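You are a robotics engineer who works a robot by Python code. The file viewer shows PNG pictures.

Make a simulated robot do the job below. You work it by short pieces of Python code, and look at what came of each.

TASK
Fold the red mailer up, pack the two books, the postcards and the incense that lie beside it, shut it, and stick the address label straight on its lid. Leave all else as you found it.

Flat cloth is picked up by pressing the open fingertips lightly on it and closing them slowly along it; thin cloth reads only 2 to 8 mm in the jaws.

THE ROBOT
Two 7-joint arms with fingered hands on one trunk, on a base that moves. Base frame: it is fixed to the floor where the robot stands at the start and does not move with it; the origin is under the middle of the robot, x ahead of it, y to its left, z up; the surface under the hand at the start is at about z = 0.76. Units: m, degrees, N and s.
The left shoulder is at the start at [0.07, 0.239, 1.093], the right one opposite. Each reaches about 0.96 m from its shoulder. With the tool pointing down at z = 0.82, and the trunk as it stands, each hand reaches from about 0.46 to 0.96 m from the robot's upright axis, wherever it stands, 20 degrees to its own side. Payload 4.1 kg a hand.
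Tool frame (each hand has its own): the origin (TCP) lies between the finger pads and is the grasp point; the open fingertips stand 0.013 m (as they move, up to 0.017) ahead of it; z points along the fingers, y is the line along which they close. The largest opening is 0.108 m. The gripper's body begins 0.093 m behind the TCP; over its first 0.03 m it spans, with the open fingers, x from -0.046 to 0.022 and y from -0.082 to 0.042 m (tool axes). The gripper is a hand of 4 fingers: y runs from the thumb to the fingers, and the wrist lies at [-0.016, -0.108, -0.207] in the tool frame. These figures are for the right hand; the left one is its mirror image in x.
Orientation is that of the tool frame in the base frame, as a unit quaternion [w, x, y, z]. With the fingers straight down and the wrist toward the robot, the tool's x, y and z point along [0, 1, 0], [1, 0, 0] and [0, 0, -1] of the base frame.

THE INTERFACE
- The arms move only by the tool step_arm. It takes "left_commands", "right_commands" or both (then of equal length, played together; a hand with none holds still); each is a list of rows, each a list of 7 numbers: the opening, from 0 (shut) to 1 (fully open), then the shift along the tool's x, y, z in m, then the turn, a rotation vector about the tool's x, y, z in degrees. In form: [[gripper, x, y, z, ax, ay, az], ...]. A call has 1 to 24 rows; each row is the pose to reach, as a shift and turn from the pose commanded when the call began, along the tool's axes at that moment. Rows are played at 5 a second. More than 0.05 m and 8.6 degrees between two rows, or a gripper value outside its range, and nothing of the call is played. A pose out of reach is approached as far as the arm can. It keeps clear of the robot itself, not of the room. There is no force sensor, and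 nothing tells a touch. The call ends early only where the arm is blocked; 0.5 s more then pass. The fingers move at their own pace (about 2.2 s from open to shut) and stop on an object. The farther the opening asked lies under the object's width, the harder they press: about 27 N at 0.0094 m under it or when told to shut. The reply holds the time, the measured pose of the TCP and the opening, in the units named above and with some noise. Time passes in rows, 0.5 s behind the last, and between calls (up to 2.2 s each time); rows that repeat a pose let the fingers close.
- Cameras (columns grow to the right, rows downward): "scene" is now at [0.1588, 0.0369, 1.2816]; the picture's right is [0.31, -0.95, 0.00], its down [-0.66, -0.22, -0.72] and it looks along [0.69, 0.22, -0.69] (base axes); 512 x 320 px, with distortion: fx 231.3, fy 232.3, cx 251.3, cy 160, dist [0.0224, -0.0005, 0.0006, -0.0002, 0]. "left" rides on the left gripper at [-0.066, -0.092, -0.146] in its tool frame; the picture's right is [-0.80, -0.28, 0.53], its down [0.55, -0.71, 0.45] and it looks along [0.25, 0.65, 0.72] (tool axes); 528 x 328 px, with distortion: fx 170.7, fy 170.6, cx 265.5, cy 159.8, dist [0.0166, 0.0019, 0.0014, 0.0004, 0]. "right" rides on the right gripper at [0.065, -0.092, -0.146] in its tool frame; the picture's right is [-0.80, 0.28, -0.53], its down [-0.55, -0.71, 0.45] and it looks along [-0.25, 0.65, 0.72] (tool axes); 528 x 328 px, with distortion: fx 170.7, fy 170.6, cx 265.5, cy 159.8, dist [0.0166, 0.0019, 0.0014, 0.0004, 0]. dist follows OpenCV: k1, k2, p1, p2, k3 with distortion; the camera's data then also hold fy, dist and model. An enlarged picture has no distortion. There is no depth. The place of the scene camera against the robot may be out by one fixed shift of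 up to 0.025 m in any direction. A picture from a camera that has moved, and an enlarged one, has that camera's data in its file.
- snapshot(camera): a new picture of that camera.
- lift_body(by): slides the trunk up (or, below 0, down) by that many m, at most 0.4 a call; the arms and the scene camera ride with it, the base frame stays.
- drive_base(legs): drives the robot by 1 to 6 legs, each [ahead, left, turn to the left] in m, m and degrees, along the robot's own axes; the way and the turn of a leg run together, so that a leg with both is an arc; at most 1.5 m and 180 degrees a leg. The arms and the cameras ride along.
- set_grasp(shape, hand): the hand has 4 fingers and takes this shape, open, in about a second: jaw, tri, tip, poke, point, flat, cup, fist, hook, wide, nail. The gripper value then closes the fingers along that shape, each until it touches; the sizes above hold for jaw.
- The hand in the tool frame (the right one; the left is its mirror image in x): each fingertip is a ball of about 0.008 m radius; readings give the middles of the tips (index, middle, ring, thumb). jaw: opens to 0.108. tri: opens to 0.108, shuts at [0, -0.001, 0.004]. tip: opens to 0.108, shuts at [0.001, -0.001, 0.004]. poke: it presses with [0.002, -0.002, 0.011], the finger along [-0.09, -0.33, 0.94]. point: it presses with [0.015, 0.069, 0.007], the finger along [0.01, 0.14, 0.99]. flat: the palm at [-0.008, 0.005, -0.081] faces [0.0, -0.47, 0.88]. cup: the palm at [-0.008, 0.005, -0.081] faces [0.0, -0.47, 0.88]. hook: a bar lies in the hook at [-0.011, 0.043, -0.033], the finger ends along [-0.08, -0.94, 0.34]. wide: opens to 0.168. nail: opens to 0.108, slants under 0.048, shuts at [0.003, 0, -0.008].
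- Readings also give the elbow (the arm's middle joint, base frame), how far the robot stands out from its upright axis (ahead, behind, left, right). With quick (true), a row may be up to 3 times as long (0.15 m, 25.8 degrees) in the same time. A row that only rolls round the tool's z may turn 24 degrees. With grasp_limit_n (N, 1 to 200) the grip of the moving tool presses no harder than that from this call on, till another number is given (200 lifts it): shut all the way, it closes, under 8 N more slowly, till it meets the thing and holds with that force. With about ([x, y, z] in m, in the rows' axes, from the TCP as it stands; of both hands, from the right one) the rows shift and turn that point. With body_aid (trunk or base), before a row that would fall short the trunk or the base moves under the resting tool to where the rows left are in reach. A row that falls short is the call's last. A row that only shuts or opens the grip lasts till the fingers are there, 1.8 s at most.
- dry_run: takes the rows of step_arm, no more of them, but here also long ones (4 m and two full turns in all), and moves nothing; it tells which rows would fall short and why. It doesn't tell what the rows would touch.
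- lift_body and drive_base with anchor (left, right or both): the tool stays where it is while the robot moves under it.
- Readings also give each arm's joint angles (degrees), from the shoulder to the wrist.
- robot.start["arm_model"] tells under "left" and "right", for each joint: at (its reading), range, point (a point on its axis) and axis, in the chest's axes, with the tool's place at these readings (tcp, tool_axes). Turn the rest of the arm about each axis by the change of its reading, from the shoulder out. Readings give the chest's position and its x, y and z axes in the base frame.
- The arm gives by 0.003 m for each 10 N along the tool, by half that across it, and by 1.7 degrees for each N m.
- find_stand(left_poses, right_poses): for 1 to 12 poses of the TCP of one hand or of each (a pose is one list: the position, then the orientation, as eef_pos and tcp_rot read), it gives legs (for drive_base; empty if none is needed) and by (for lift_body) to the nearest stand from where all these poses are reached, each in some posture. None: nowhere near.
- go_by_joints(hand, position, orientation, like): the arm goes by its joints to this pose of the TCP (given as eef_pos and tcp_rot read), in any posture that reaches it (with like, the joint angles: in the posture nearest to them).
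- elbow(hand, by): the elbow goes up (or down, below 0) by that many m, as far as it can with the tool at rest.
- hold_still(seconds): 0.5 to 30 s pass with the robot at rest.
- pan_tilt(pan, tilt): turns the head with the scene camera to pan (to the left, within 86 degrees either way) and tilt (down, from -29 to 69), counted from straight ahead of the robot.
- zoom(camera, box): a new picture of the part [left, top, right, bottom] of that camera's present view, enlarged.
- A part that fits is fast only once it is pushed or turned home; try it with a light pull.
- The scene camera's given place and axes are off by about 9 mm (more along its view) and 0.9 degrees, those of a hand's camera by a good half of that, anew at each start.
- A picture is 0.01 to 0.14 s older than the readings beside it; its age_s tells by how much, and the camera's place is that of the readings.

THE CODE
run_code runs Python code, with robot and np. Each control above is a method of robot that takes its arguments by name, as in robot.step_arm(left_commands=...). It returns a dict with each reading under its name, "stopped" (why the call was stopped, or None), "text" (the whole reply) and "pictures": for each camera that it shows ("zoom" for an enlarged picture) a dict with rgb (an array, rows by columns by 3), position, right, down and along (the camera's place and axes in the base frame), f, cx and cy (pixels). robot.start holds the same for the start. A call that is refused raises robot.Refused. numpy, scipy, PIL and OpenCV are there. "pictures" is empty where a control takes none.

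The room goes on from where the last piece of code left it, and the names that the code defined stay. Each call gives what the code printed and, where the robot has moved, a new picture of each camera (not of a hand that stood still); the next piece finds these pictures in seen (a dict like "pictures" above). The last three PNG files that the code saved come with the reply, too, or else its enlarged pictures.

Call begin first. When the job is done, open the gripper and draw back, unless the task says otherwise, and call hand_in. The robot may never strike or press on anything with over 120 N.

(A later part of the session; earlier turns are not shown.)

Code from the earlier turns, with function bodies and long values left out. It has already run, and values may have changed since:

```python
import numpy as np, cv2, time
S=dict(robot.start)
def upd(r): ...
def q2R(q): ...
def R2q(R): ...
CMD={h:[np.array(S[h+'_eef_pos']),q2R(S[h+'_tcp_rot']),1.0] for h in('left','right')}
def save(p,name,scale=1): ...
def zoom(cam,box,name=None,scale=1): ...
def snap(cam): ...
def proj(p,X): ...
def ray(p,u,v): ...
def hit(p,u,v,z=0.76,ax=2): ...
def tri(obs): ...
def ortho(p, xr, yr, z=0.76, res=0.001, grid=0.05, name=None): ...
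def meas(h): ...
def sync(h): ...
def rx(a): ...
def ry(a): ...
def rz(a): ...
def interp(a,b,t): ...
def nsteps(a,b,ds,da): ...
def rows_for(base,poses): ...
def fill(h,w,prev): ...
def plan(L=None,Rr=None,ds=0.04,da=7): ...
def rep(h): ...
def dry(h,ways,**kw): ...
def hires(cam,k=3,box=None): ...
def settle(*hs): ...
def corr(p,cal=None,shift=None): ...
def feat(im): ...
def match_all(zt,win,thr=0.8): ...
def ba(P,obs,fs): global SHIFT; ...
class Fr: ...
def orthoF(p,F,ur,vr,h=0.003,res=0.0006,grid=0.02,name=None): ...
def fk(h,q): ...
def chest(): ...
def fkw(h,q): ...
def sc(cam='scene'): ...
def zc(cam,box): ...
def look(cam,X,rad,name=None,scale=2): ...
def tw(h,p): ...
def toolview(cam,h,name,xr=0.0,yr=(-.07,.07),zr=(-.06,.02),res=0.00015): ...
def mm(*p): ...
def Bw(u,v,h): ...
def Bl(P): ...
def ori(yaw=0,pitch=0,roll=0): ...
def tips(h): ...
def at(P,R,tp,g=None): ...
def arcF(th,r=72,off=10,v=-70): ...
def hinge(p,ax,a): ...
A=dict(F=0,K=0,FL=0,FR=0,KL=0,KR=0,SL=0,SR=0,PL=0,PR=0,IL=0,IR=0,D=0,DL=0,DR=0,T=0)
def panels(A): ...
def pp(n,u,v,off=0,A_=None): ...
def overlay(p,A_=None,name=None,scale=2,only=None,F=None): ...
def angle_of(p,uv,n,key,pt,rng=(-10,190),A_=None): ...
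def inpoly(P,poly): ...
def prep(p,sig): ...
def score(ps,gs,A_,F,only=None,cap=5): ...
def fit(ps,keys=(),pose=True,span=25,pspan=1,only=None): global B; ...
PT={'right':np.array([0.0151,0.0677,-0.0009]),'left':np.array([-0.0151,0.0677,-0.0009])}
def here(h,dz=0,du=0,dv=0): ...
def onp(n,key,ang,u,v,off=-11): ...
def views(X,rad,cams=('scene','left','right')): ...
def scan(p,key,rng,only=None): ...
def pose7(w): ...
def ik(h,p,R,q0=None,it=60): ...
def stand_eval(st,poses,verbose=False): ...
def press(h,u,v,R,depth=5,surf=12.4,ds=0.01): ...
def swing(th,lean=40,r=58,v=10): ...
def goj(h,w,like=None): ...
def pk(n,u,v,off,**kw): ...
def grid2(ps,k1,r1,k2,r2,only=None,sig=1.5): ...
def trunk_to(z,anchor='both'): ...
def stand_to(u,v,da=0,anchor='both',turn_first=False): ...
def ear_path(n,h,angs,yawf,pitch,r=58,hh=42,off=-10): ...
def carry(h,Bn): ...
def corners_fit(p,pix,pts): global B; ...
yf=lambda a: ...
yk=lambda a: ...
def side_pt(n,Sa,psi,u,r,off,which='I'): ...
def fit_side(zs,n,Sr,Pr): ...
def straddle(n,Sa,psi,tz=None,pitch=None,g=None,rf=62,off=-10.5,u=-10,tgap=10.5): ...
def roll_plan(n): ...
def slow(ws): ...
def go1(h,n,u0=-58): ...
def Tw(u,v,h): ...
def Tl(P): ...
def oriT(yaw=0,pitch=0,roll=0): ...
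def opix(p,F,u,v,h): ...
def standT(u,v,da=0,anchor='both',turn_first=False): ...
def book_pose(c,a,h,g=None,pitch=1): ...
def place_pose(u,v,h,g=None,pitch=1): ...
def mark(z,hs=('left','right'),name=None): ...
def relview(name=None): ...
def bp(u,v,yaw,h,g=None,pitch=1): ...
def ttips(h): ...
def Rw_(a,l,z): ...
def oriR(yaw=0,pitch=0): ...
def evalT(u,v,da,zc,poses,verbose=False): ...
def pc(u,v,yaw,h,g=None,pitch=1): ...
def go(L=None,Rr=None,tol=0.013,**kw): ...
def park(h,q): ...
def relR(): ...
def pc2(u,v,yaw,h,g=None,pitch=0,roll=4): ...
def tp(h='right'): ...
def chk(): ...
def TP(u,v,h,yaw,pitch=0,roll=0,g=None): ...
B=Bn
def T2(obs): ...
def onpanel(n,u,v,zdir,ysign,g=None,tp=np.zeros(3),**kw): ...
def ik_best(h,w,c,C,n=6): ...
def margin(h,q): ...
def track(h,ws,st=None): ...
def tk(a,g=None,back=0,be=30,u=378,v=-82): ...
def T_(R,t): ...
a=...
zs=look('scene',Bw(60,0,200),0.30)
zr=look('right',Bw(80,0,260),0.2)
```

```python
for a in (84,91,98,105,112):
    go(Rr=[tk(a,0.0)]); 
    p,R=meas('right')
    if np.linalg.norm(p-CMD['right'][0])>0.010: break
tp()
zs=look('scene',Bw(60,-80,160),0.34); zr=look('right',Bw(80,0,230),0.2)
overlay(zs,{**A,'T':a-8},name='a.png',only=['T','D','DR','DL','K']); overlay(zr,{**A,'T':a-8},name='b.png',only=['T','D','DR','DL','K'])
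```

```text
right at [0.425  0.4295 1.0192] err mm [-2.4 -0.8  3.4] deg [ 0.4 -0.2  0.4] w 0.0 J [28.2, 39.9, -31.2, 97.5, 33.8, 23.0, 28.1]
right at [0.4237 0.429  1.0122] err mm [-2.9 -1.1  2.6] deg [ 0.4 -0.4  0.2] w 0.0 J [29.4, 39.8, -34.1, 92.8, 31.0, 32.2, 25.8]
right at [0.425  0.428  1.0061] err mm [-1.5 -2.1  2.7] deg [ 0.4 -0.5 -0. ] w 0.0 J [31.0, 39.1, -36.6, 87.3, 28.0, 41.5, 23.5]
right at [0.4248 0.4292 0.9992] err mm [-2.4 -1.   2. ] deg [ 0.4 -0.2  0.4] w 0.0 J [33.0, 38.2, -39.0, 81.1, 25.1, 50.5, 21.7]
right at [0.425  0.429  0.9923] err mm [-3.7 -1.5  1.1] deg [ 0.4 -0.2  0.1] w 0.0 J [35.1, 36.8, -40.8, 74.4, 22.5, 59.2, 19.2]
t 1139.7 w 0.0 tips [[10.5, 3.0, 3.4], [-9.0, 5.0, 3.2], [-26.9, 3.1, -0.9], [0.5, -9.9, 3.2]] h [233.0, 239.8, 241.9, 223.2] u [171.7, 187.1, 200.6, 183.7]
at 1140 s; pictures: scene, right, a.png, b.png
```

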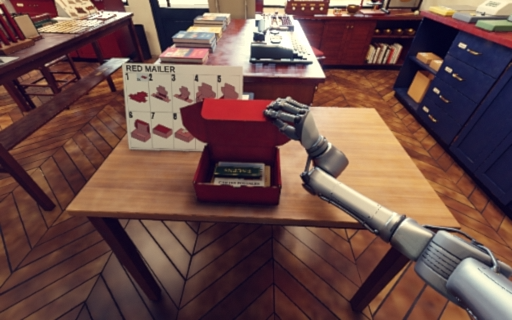

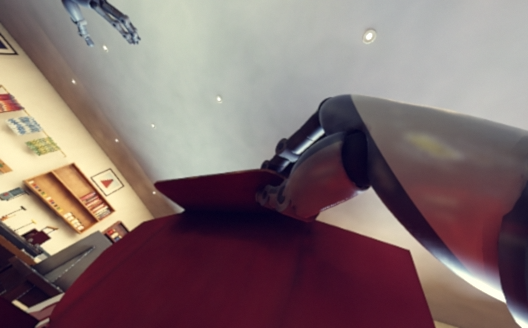

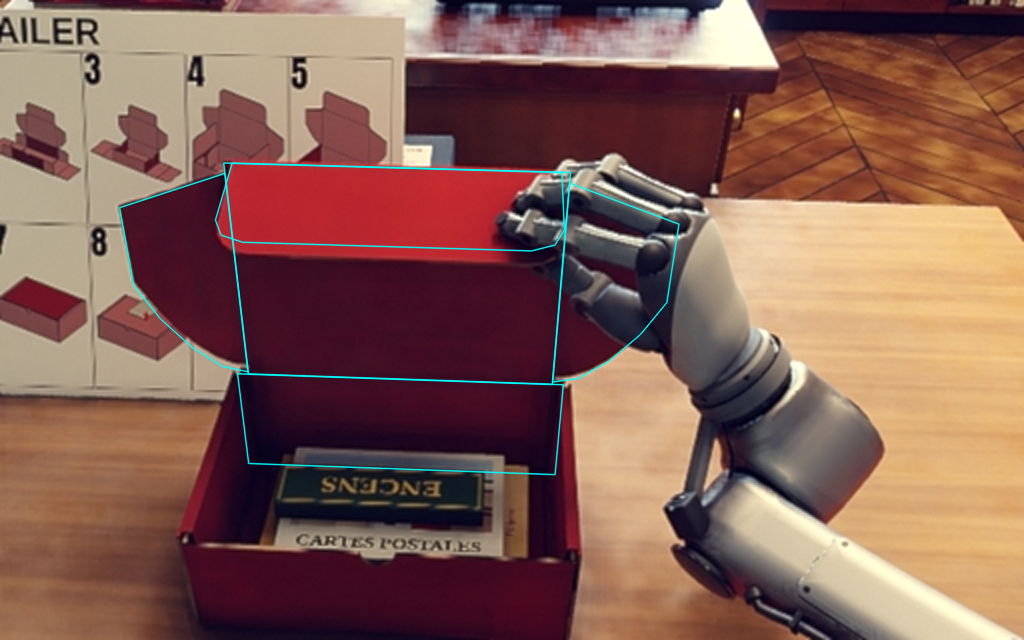

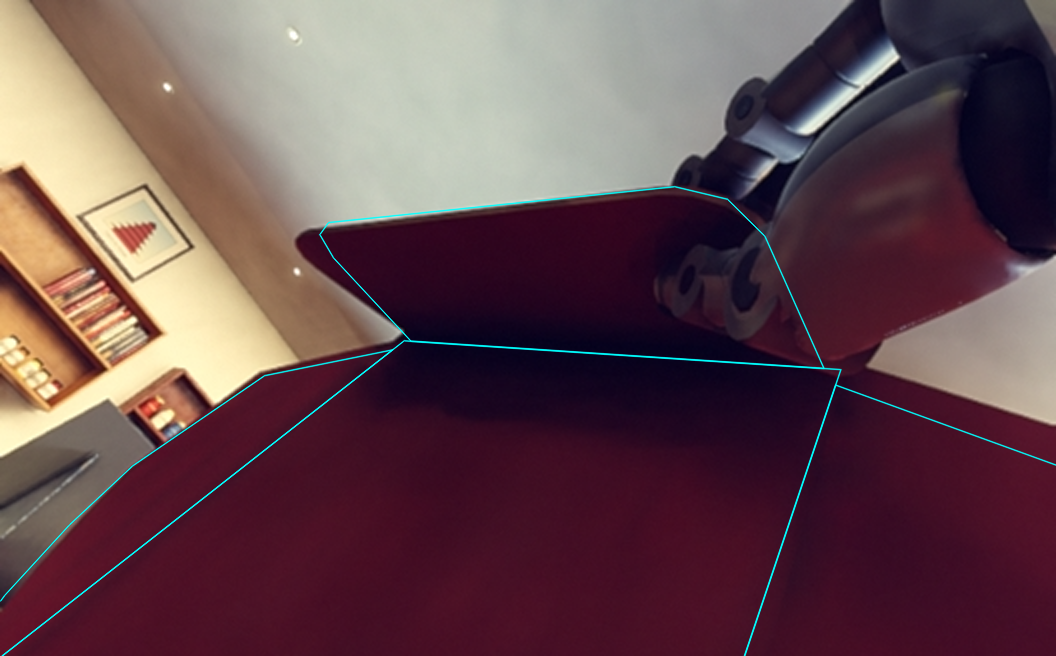

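```python
upd(robot.hold_still(seconds=5))
go(Rr=[tk(a,0.0) for a in (105,98,91,86)])
A['T']=85
print(PT)
upd(robot.set_grasp(shape='point',hand='left')); CMD['left'][2]=1; settle('left')
print(S['left_fingertips'], S['left_grip_width']); print(np.round(Bl(CMD['left'][0])))
def fdir(yaw,dip,roll=0,hand='left'):
    """tool z along heading yaw (B), dipping by dip deg; roll 0: tool y up/forward"""
    z=rz(yaw)@np.array([np.cos(np.radians(dip)),0,-np.sin(np.radians(dip))]); y=rz(yaw)@np.array([np.sin(np.radians(dip)),0,np.cos(np.radians(dip))])
    R=np.stack([np.cross(y,z),y,z],1); return B.R@R@rz(roll)
def dpush(s,a,R,r=58,uu=262,off=-9.5,**kw):
    n='DL' if s>0 else 'DR'; h='left' if s>0 else 'right'
    return at(pk(n,uu,s*(111.5+r),off,**{n:a},**kw),R,np.array(PT[h]))
for yaw,dip,roll in [(-90,30,-90),(-90,45,-90),(-90,45,-45),(-90,45,0),(-70,45,-60),(-70,30,-60),(-90,60,-90),(-90,45,90),(-90,45,45)]:
    R=fdir(yaw,dip,roll); ws=[dpush(1,a,R) for a in (-15,0,30,60,90,120)]
    m,qs=track('left',ws)
    print(yaw,dip,roll,round(m),'y',np.round(B.R.T@R[:,1],2),'wrist',np.round(Bl(ws[1][0]+R@[0.016,-0.108,-0.207])),np.round(Bl(ws[-1][0]+R@[0.016,-0.108,-0.207])),None if qs is None else np.round(qs[0]))
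```

```text
right at [0.4243 0.43   1.015 ] err mm [-2.8 -0.2  1. ] deg [ 0.  -0.2  0.6] w 0.0 J [28.4, 39.8, -32.1, 96.0, 32.1, 25.7, 28.1]
{'right': array([ 0.0151,  0.0677, -0.0009]), 'left': array([-0.0151,  0.0677, -0.0009])}
[[-0.0152, 0.0666, 0.0], [0.0114, -0.0079, -0.0611], [0.0269, -0.0095, -0.0675], [-0.0113, 0.037, -0.0284]] 0.1037
[-311.  466.  515.]
-90 30 -90 40 y [1. 0. 0.] wrist [-68. 364. 257.] [-132.  285.  262.] [ 48.  34. -26.  80.  86. -51.  36.]
-90 45 -90 37 y [1. 0. 0.] wrist [-68. 337. 304.] [-132.  258.  310.] [ 55.  42. -40.  85.  78. -49.  45.]
-90 45 -45 15 y [ 0.71 -0.5   0.5 ] wrist [  6. 419. 223.] [-58. 340. 228.] [ 64.  22.  -1.  35.  93. -77. -46.]
-90 45 0 -999 y [ 0.   -0.71  0.71] wrist [139. 439. 202.] [ 75. 361. 208.] None
-70 45 -60 37 y [ 0.93 -0.04  0.35] wrist [-98. 336. 245.] [-162.  257.  251.] [ 65.  52. -80.  86.  38.  -1.  85.]
-70 30 -60 41 y [0.9  0.06 0.43] wrist [-101.  344.  184.] [-165.  266.  190.] [ 53.  46. -66.  79.  30.   9.  88.]
-90 60 -90 35 y [1. 0. 0.] wrist [-68. 299. 343.] [-132.  221.  349.] [ 62.  44. -51.  88.  69. -53.  52.]
-90 45 90 -999 y [-1. -0.  0.] wrist [284. 293. 348.] [220. 214. 354.] None
-90 45 45 -999 y [-0.71 -0.5   0.5 ] wrist [254. 388. 254.] [190. 309. 260.] None
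at 1148 s; pictures: scene, right, left
```

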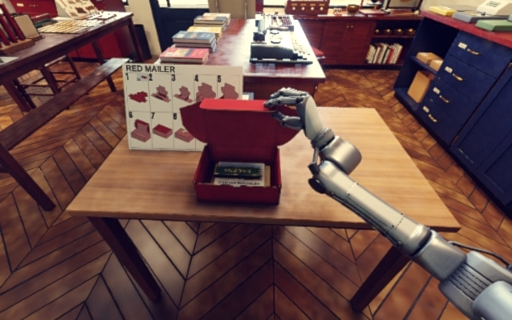

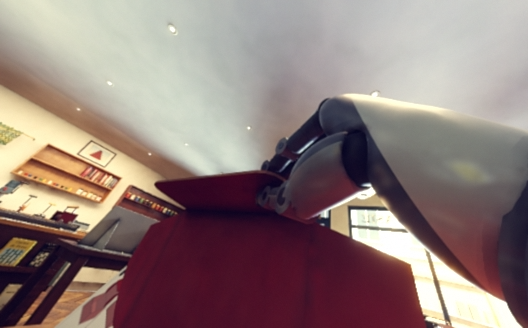

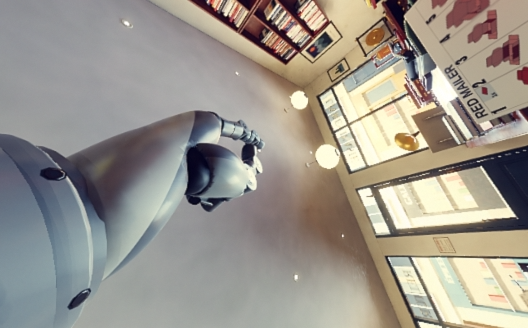

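```python
RL=fdir(-90,30,-90)
goj('left',at((-80,300,310),RL,np.array(PT['left'])),[48,34,-26,80,86,-51,36])
r=dry('left',[at((100,250,220),RL,np.array(PT['left'])),dpush(1,0,RL,r=95,off=-17,uu=280),dpush(1,0,RL,off=-17)]+[dpush(1,a,RL) for a in range(0,121,15)])
rep('right')
```

```text
left at [0.1645 0.7804 1.058 ] err mm [0. 0. 0.] deg [0. 0. 0.] w 0.1037 J [30.4, 75.7, -14.2, 114.7, 113.9, -45.6, 42.3]
every row is in reach
left fingertips at the last pose, as now bent (base frame): [[0.388, 0.598, 0.944], [0.303, 0.651, 0.953], [0.298, 0.664, 0.942], [0.351, 0.619, 0.955]]
right at [0.4243 0.43   1.015 ] err mm [-2.8 -0.2  1. ] deg [0.1 0.  0.5] w 0.0 J [28.4, 40.1, -32.2, 96.6, 33.3, 25.5, 27.1]
at 1154 s; pictures: scene, left
```

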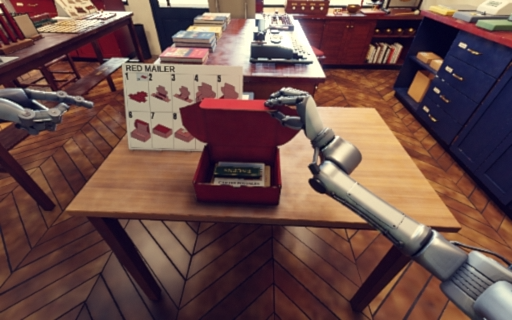

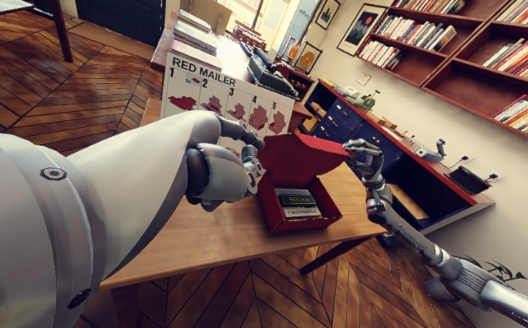

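```python
go(L=[at((100,250,220),RL,np.array(PT['left'])),dpush(1,0,RL,r=95,off=-16,uu=280)],ds=0.03)
zl=look('left',Bw(100,170,190),0.14); zs=look('scene',Bw(60,40,180),0.30)
fit([zs,zl],('D','T'),False,span=6,only=['T','D','DL'])
overlay(zs,name='a.png',only=['T','D','DR','DL','K']); overlay(zl,name='b.png',only=['T','D','DR','DL','K'])
print(np.round(tips('left')))
```

```text
left at [0.3701 0.7202 0.9418] err mm [-2.9 -0.3 -2.5] deg [-0.   0.2 -0.2] w 0.1037 J [51.3, 44.9, -34.2, 82.0, 98.3, -45.6, 33.9]
moved [0 0 0] B [0.3604 0.5022] 9.5 {'D': 0.7, 'T': 87.1}
[[112. 206. 195.]
 [ 38. 273. 204.]
 [ 36. 285. 192.]
 [ 79. 233. 206.]]
at 1156 s; pictures: scene, left, a.png, b.png
```

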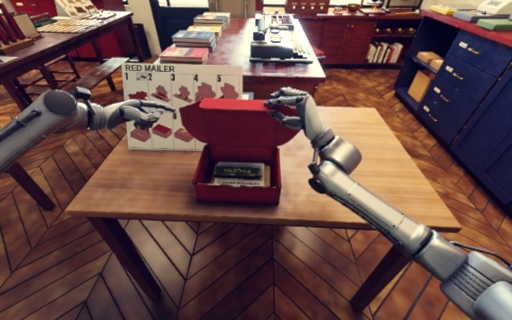

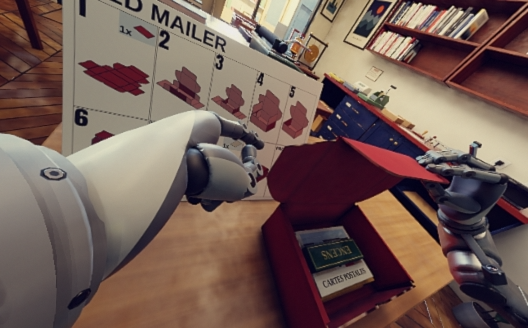

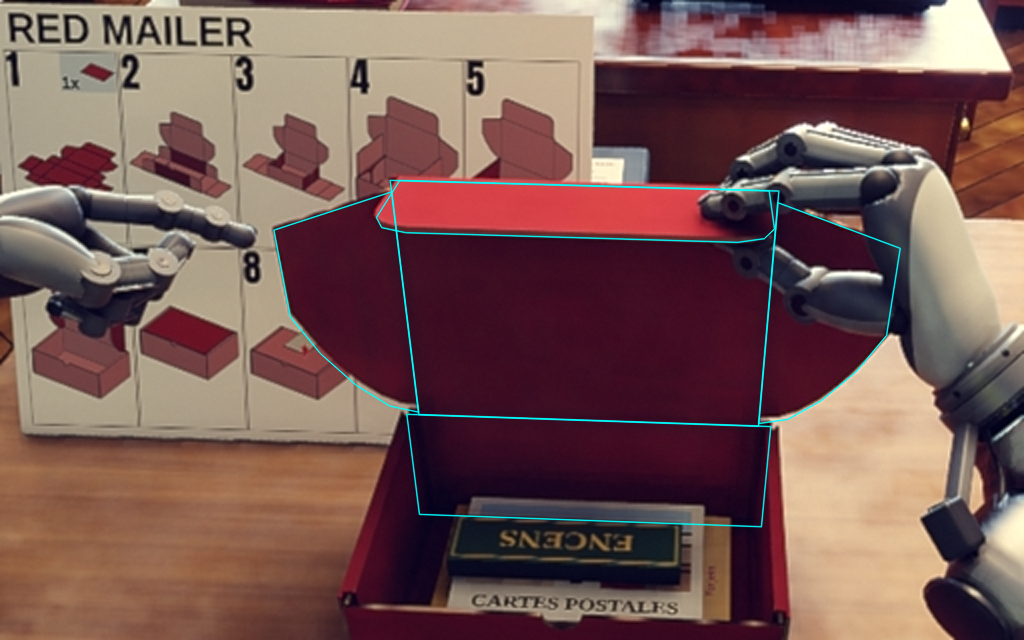

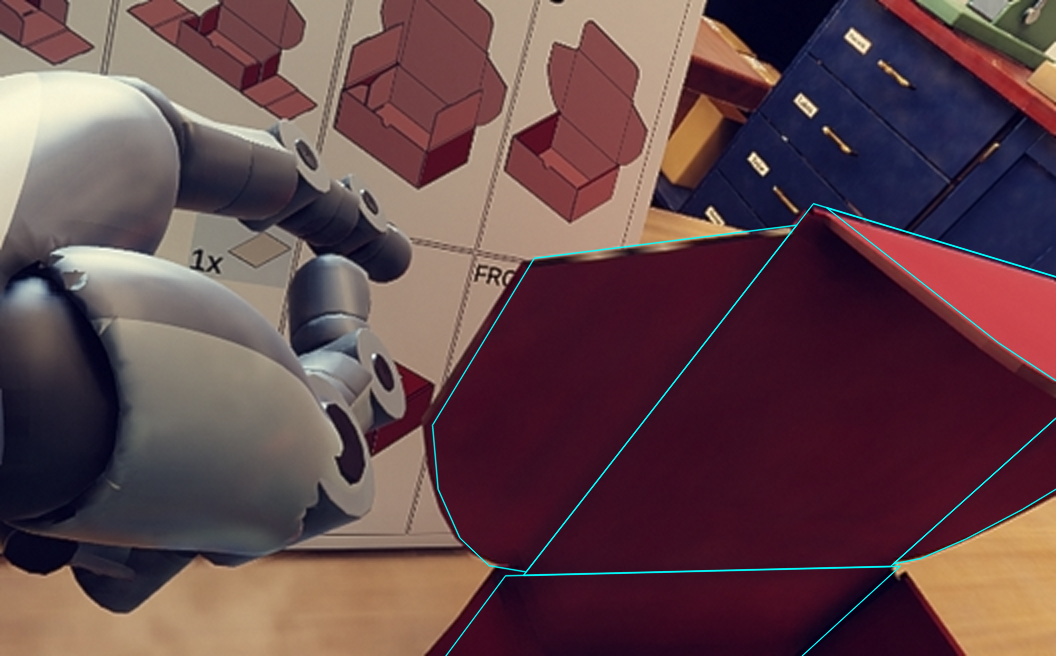

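```python
go(L=[dpush(1,0,RL,r=60,off=-17,uu=265)],ds=0.012)
go(L=[dpush(1,a,RL,r=60,uu=265) for a in range(0,76,10)],ds=0.012)
zl=look('left',Bw(60,120,170),0.16); zs=look('scene',Bw(60,40,180),0.30)
overlay(zs,{**A,'DL':70},name='a.png',only=['T','D','DR','DL','K']); overlay(zl,{**A,'DL':70},name='b.png',only=['T','D','DR','DL','K'])
print(np.round(tips('left')))
```

```text
left at [0.3789 0.6863 0.9287] err mm [ 1.7  0.5 -0.9] deg [-0.1  0.2 -0.1] w 0.1037 J [50.7, 42.9, -36.8, 84.8, 93.2, -42.2, 38.7]
left at [0.3126 0.6461 0.9348] err mm [-0.7  2.  -0.1] deg [-0.1  0.1  0.4] w 0.1037 J [43.5, 48.4, -38.3, 104.4, 79.0, -37.8, 57.2]
[[ 42. 142. 187.]
 [-32. 209. 197.]
 [-33. 222. 185.]
 [ 10. 170. 199.]]
at 1160 s; pictures: scene, left, a.png, b.png
```

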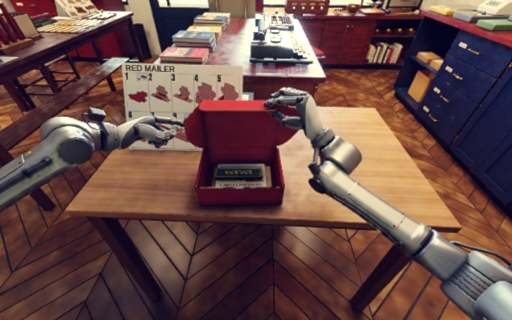

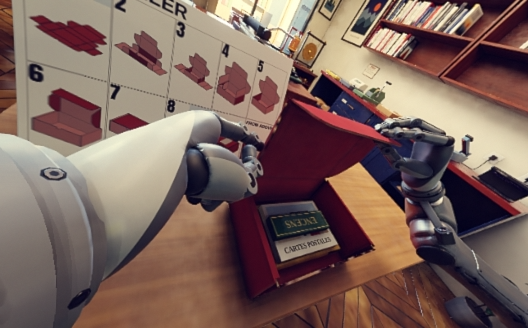

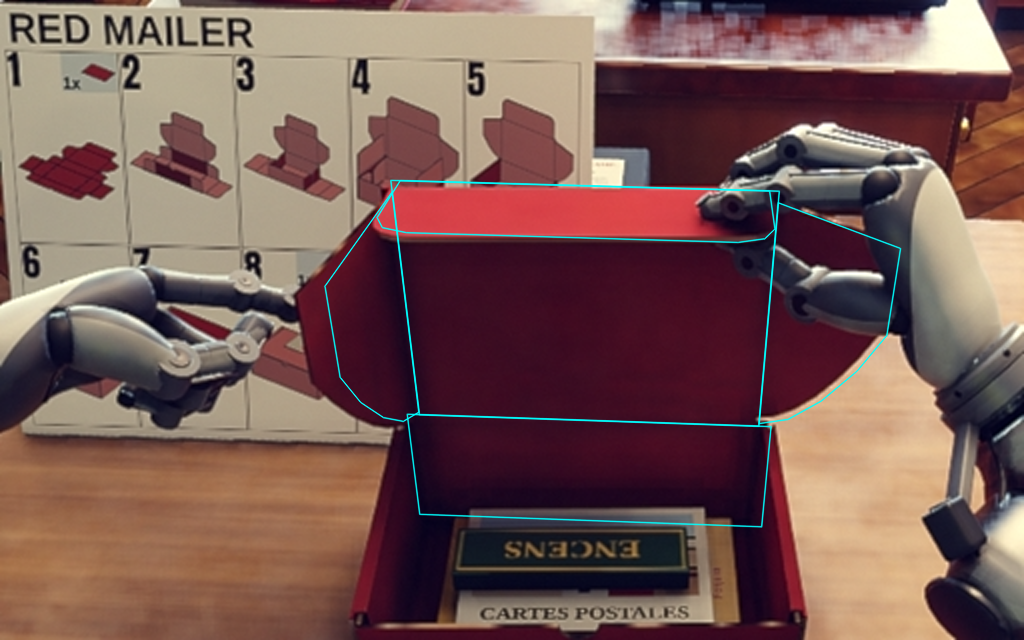

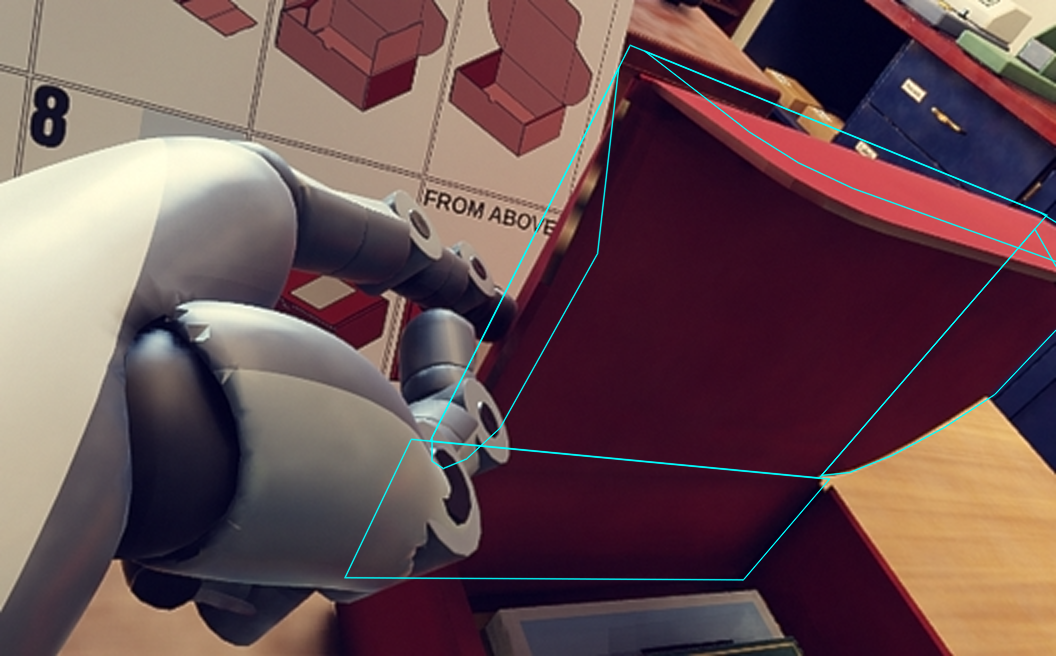

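```python
A['DL']=55
B0=B
B=Fr(*Bw(-9,-5,0)[:2],B.a+4)
zs=look('scene',Bw(30,0,130),0.33)
fit([zs],('DL','D','T'),True,span=8,pspan=0.6)
overlay(zs,name='a.png')
z2=look('scene',Bw(80,118,95),0.07,name='b.png')
rep('left');rep('right')
```

```text
moved [ 3.3  1.  -0.1] B [0.3554 0.4975] 13.36 {'DL': 56.8, 'D': 0.7, 'T': 84.2}
left at [0.3126 0.6461 0.9348] err mm [-0.7  2.  -0.1] deg [-0.1  0.1  0.4] w 0.1037 J [43.5, 48.4, -38.3, 104.4, 79.0, -37.8, 57.2]
right at [0.4242 0.4303 1.0151] err mm [-2.9  0.1  1.1] deg [0.1 0.1 0.6] w 0.0001 J [28.4, 40.1, -32.3, 96.7, 33.3, 25.5, 27.1]
at 1160 s; pictures: a.png, b.png
```

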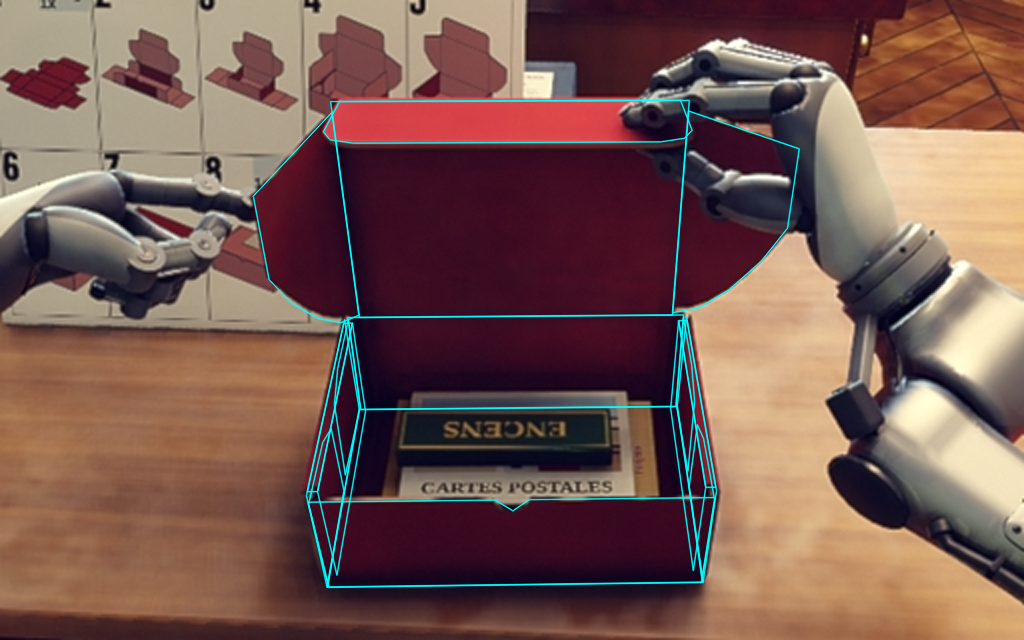

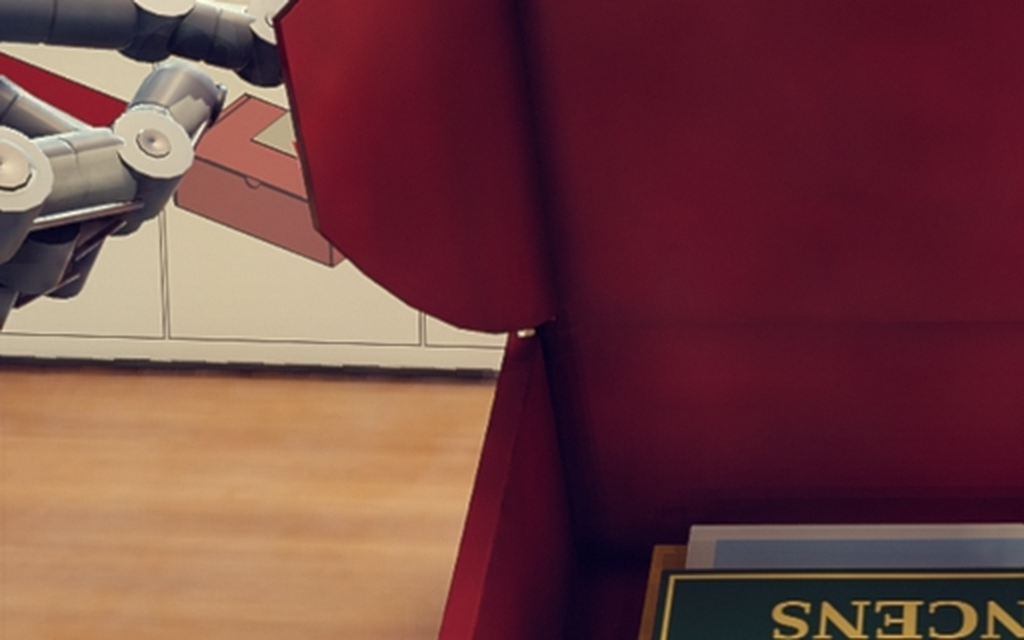

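```python
go(L=[dpush(1,a,RL,r=58,uu=268) for a in (62,70,78,86,95)],ds=0.012)
A['DL']=92
zs=look('scene',Bw(30,0,130),0.33)
fit([zs],('DL',),True,span=12,pspan=0.4)
overlay(zs,name='a.png')
z2=look('scene',Bw(60,110,150),0.12,name='b.png')
```

```text
left at [0.2991 0.6162 0.9379] err mm [ 0.   1.3 -0.4] deg [-0.2  0.2  0.2] w 0.0 J [42.2, 47.9, -39.7, 109.7, 71.1, -37.5, 65.3]
moved [-1.3 -0.1  0.4] B [0.3541 0.4971] 13.71 {'DL': 91.2}
at 1162 s; pictures: scene, left, a.png, b.png
```

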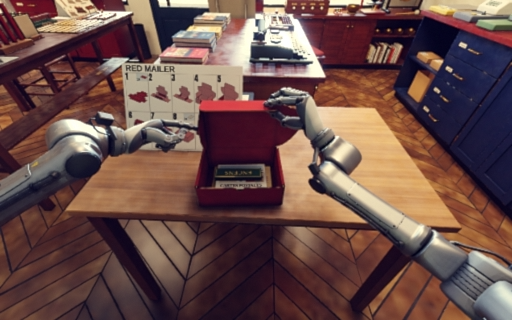

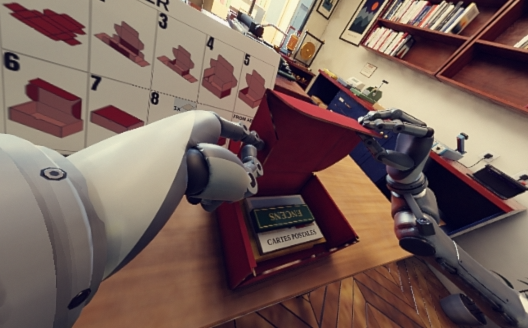

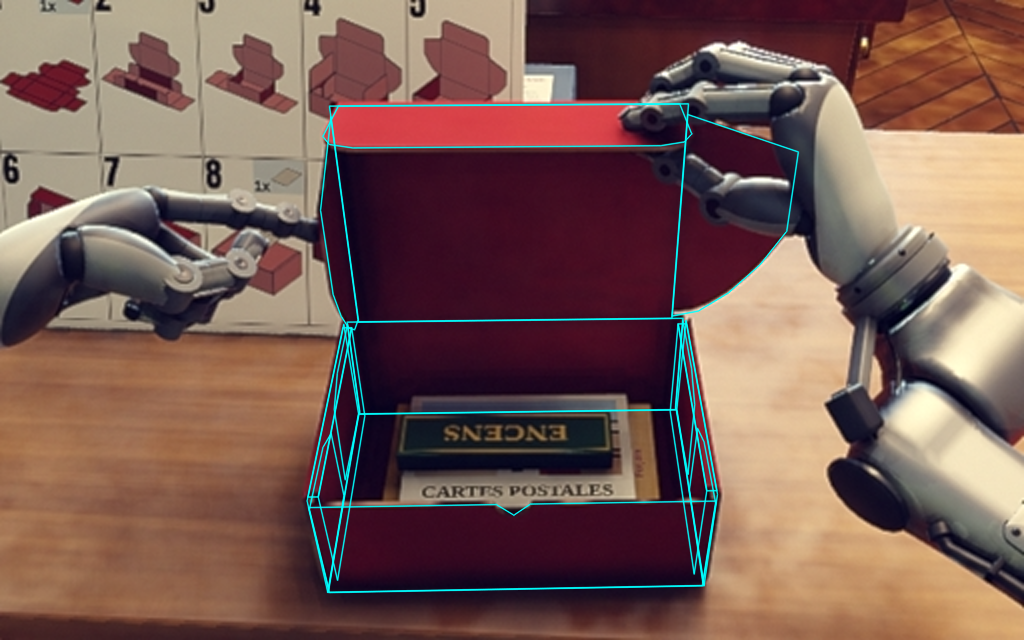

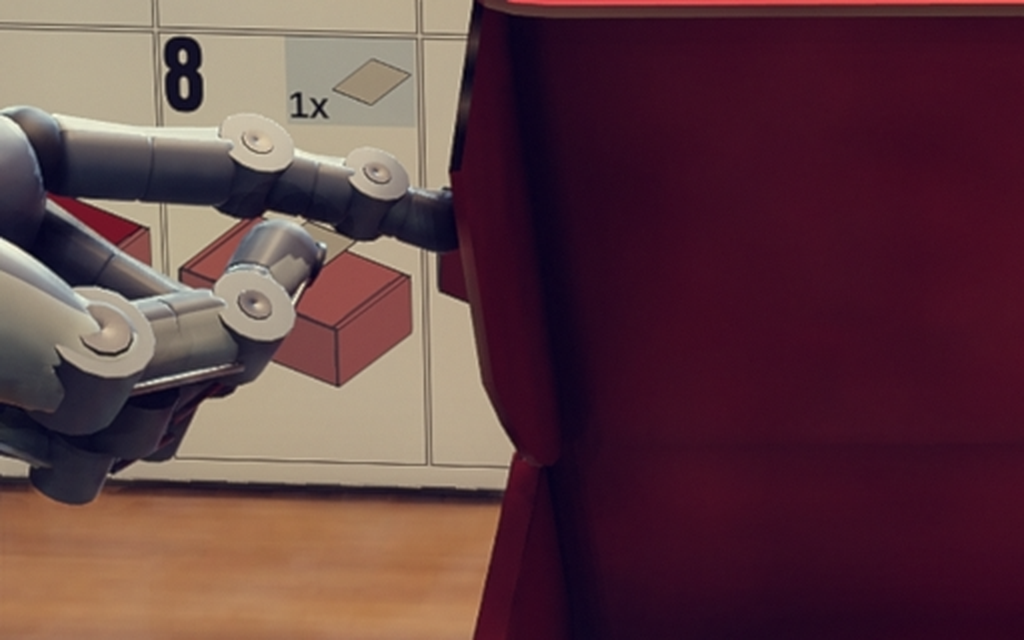

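```python
go(L=[dpush(1,a,RL,r=58,uu=268) for a in (103,112,121)],ds=0.012)
zs=look('scene',Bw(30,0,130),0.33); A['DL']=117
fit([zs],('DL',),False,span=12,only=['DL'])
overlay(zs,name='a.png')
upd(robot.hold_still(seconds=8))
go(L=[dpush(1,a,RL,r=58,uu=268) for a in (110,100,90,80)]+[dpush(1,80,RL,r=58,uu=268,off=-30)],ds=0.012)
upd(robot.hold_still(seconds=1))
zs=look('scene',Bw(30,0,130),0.33); A['DL']=92
fit([zs],('DL',),False,span=12,only=['DL'])
overlay(zs,name='b.png')
z2=look('scene',Bw(60,110,150),0.12,name='c.png')
```

```text
left at [0.3069 0.5893 0.9366] err mm [-0.2 -0.8 -1.4] deg [-0.2  0.   0.3] w 0.1036 J [42.8, 44.6, -40.7, 109.7, 66.0, -38.4, 68.9]
moved [0 0 0] B [0.3541 0.4971] 13.71 {'DL': 120.8}
left at [0.2951 0.6496 0.9354] err mm [-0.1 -0.8 -2.4] deg [-0.3  0.1  0.1] w 0.1036 J [41.9, 50.9, -37.9, 107.3, 80.0, -37.1, 57.3]
moved [0 0 0] B [0.3541 0.4971] 13.71 {'DL': 93.6}
at 1174 s; pictures: scene, left, a.png, b.png, c.png
```

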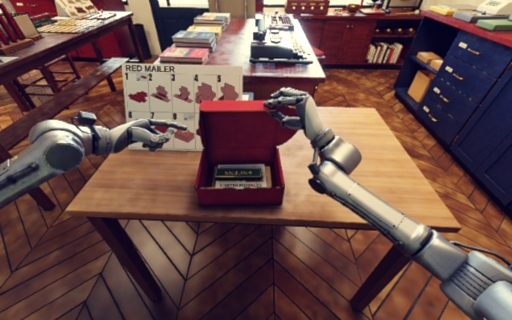

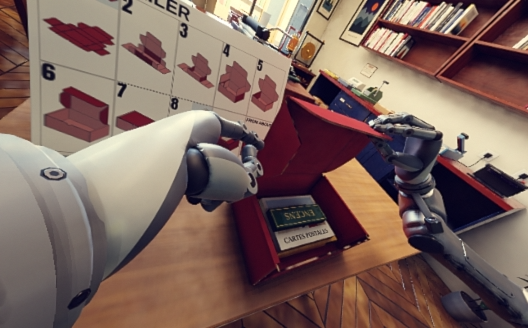

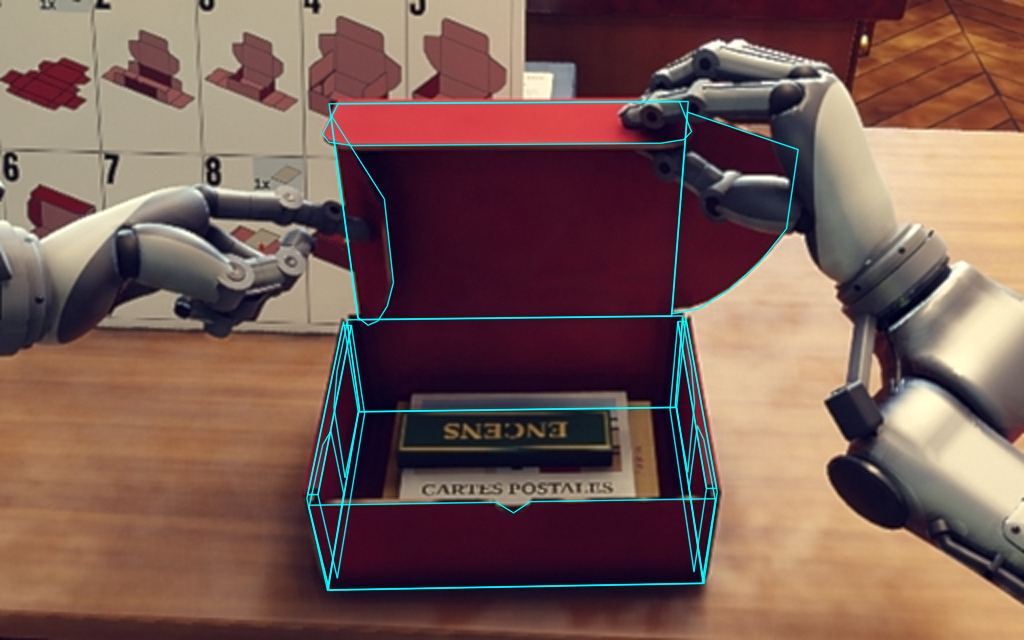

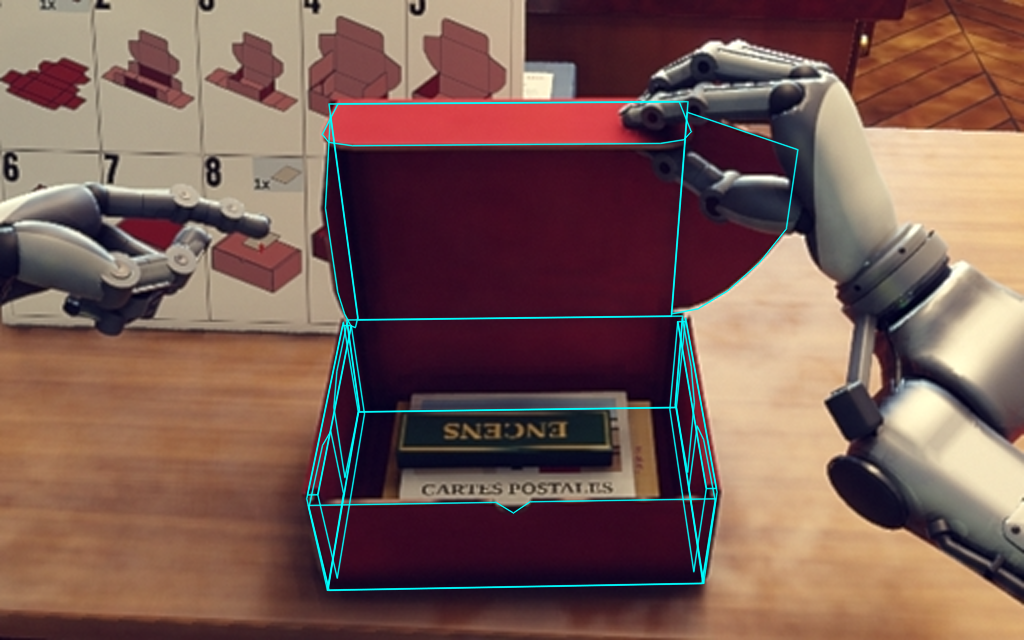

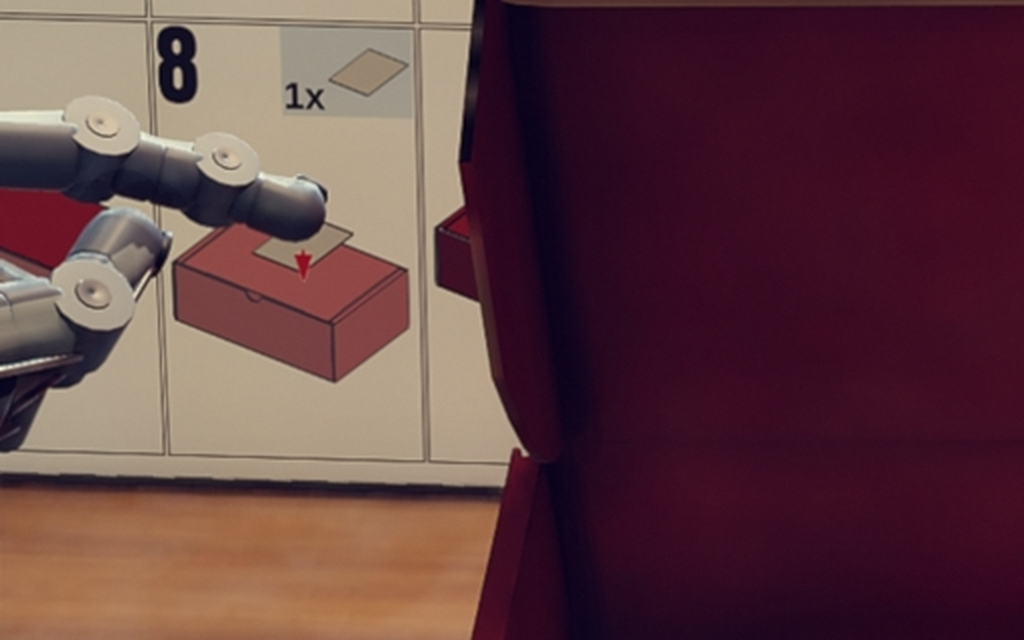

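```python
p0,R0_=CMD['right'][0].copy(),CMD['right'][1].copy()
go(Rr=[(None,None,0.35)]); upd(robot.hold_still(seconds=0.6))
go(Rr=[(p0-R0_[:,2]*0.07,R0_,0.35)],ds=0.015)
go(L=[at((-40,260,250),RL,np.array(PT['left']))],Rr=[(p0-R0_[:,2]*0.11+np.array([0,0,0.03]),R0_,0.35)],ds=0.03)
zs=look('scene',Bw(30,0,130),0.33); zl=look('left',Bw(60,40,170),0.22)
fit([zs,zl],('D','T','DL'),True,span=8,pspan=0.3)
overlay(zs,name='a.png'); overlay(zl,name='b.png')
```

```text
right at [0.4244 0.4305 1.0146] err mm [-2.7  0.3  0.6] deg [0.2 0.1 0.4] w 0.0381 J [28.3, 40.0, -32.2, 96.7, 33.3, 25.3, 27.0]
right at [0.4015 0.3654 1.0193] err mm [-1.5  0.7 -0.2] deg [-0.   0.1  0.3] w 0.0386 J [21.0, 47.0, -28.3, 103.8, 33.6, 26.9, 29.8]
left at [0.1855 0.7356 0.9951] err mm [-0.3 -0.1 -1.4] deg [-0.1  0.2 -0.1] w 0.1036 J [30.7, 70.3, -23.5, 118.2, 101.7, -38.5, 47.6]
right at [0.3871 0.3278 1.0528] err mm [-2.1  0.5  0.1] deg [0.2 0.1 0.4] w 0.0386 J [17.5, 51.8, -23.3, 109.6, 35.0, 24.9, 32.5]
moved [ 1.6  0.4 -0.2] B [0.3556 0.4979] 13.54 {'D': 2.1, 'T': 84.8, 'DL': 89.9}
at 1180 s; pictures: scene, right, left, a.png, b.png
```

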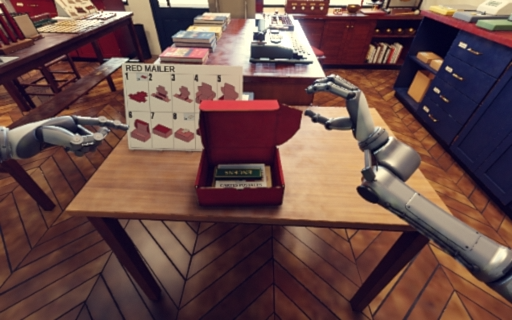

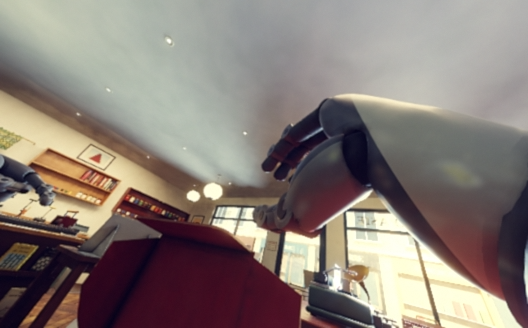

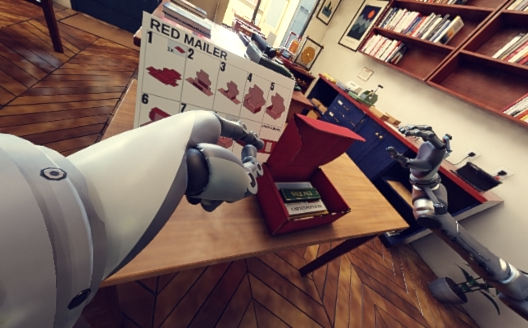

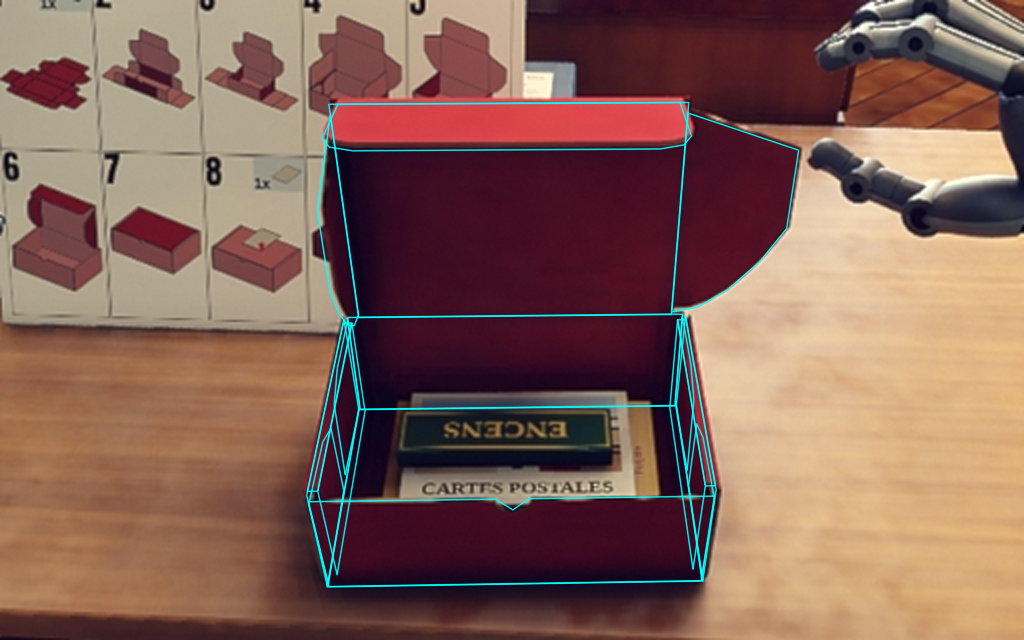

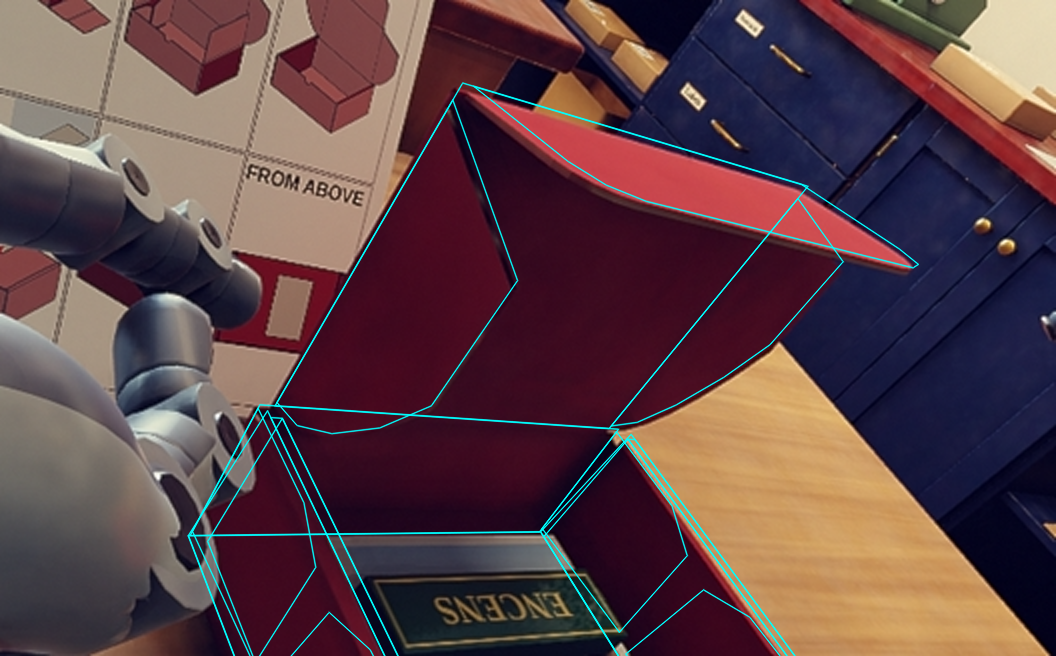

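```python
A.update(D=1,T=85,DL=93)
upd(robot.set_grasp(shape='jaw',hand='left')); CMD['left'][2]=1
upd(robot.set_grasp(shape='point',hand='right')); CMD['right'][2]=1; settle('left','right')
def lhold(back=0,g=None,yaw=-40,dip=12):
    R=fdir(yaw,dip,0); P=Bw(*pk('T',384,5,0))
    d=B.R@rz(yaw)@np.array([1,0,0.])
    return (P-R@[0,0,0.003]-d*back/1000,R,g)
for yaw in (-20,-40,-55):
    w=lhold(yaw=yaw); m,qs=track('left',[lhold(60,yaw=yaw),w]); print(yaw,m,np.round(qs[-1]),'wrist',np.round(Bl(w[0]+w[1]@[0.016,-0.108,-0.207])),'cam',np.round(Bl(w[0]+w[1]@[-0.066,-0.092,-0.146])))
RR=fdir(90,30,90); print(np.round(B.R.T@RR,2))
ws=[dpush(-1,a,RR) for a in (-15,0,30,60,90,120)]; m,qs=track('right',ws); print(m,np.round(qs[0]),np.round(qs[-1]))
r=dry('left',[lhold(110,0.4),lhold(0,0.4)])
r=dry('right',[at((60,-260,240),RR,np.array(PT['right'])),dpush(-1,0,RR,r=95,off=-16,uu=280),dpush(-1,0,RR,off=-17)]+[dpush(-1,a,RR) for a in range(0,121,15)])
```

```text
-20 42.5505257970416 [ 41.  20. -45.  86. -83. -30. 118.] wrist [-163.   98.  193.] cam [-132.   -1.  196.]
-40 33.90796479635348 [ 33.  11. -30.  97.  28.  -1.   2.] wrist [-119.  164.  193.] cam [-124.   60.  196.]
-55 48.732157115266475 [ 45.  26. -47.  87.  26.  20.  27.] wrist [-72. 201. 193.] cam [-103.  102.  196.]
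[[-0.    1.    0.  ]
 [ 0.5  -0.    0.87]
 [ 0.87  0.   -0.5 ]]
24.242473740014702 [ 64.  75. -84. 103.  67.   1.  89.] [ 30.  60. -37. 120.  48. -33.  90.]
every row is in reach
left fingertips at the last pose, as now bent (base frame): [[0.407, 0.499, 1.076], [0.415, 0.516, 1.076], [0.42, 0.534, 1.077], [0.389, 0.526, 0.956]]
every row is in reach
right fingertips at the last pose, as now bent (base frame): [[0.418, 0.419, 0.945], [0.361, 0.338, 0.953], [0.362, 0.324, 0.942], [0.392, 0.384, 0.956]]
at 1183 s; pictures: scene, right
```

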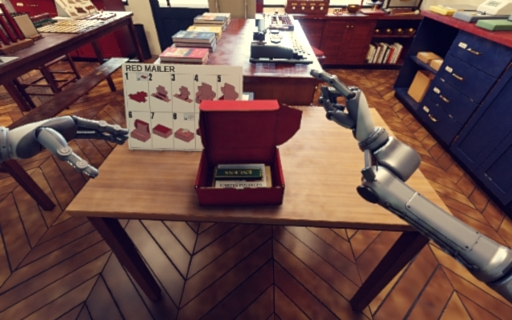

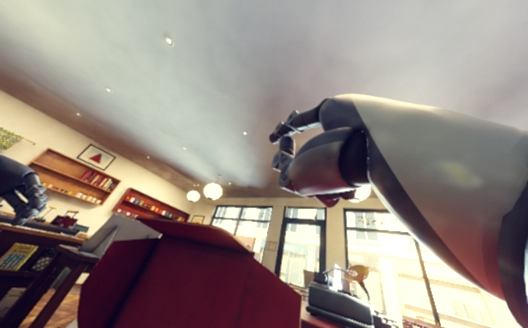

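```python
go(L=[(None,None,0.4),lhold(120,0.4,yaw=-38),lhold(50,0.4,yaw=-38)],ds=0.03)
go(Rr=[at((60,-260,240),RR,np.array(PT['right'])),dpush(-1,0,RR,r=95,off=-16,uu=280)],ds=0.03)
zl=look('left',Bw(30,0,245),0.10); overlay(zl,name='a.png',only=['T','D','DL'])
zr=look('right',Bw(100,-170,190),0.14); overlay(zr,name='b.png',only=['T','D','DR'])
```

```text
left at [0.3488 0.5357 1.0167] err mm [-1.4  0.5  0.9] deg [0.  0.2 0.1] w 0.0444 J [26.8, 12.5, -30.0, 103.0, 1.7, -1.4, 25.3]
right at [0.4504 0.3023 0.9448] err mm [-0.3  0.9  0. ] deg [-0.3  0.3  0.3] w 0.1036 J [70.7, 80.2, -96.4, 100.8, 46.1, 11.0, 111.3]
at 1192 s; pictures: scene, right, left, a.png, b.png
```

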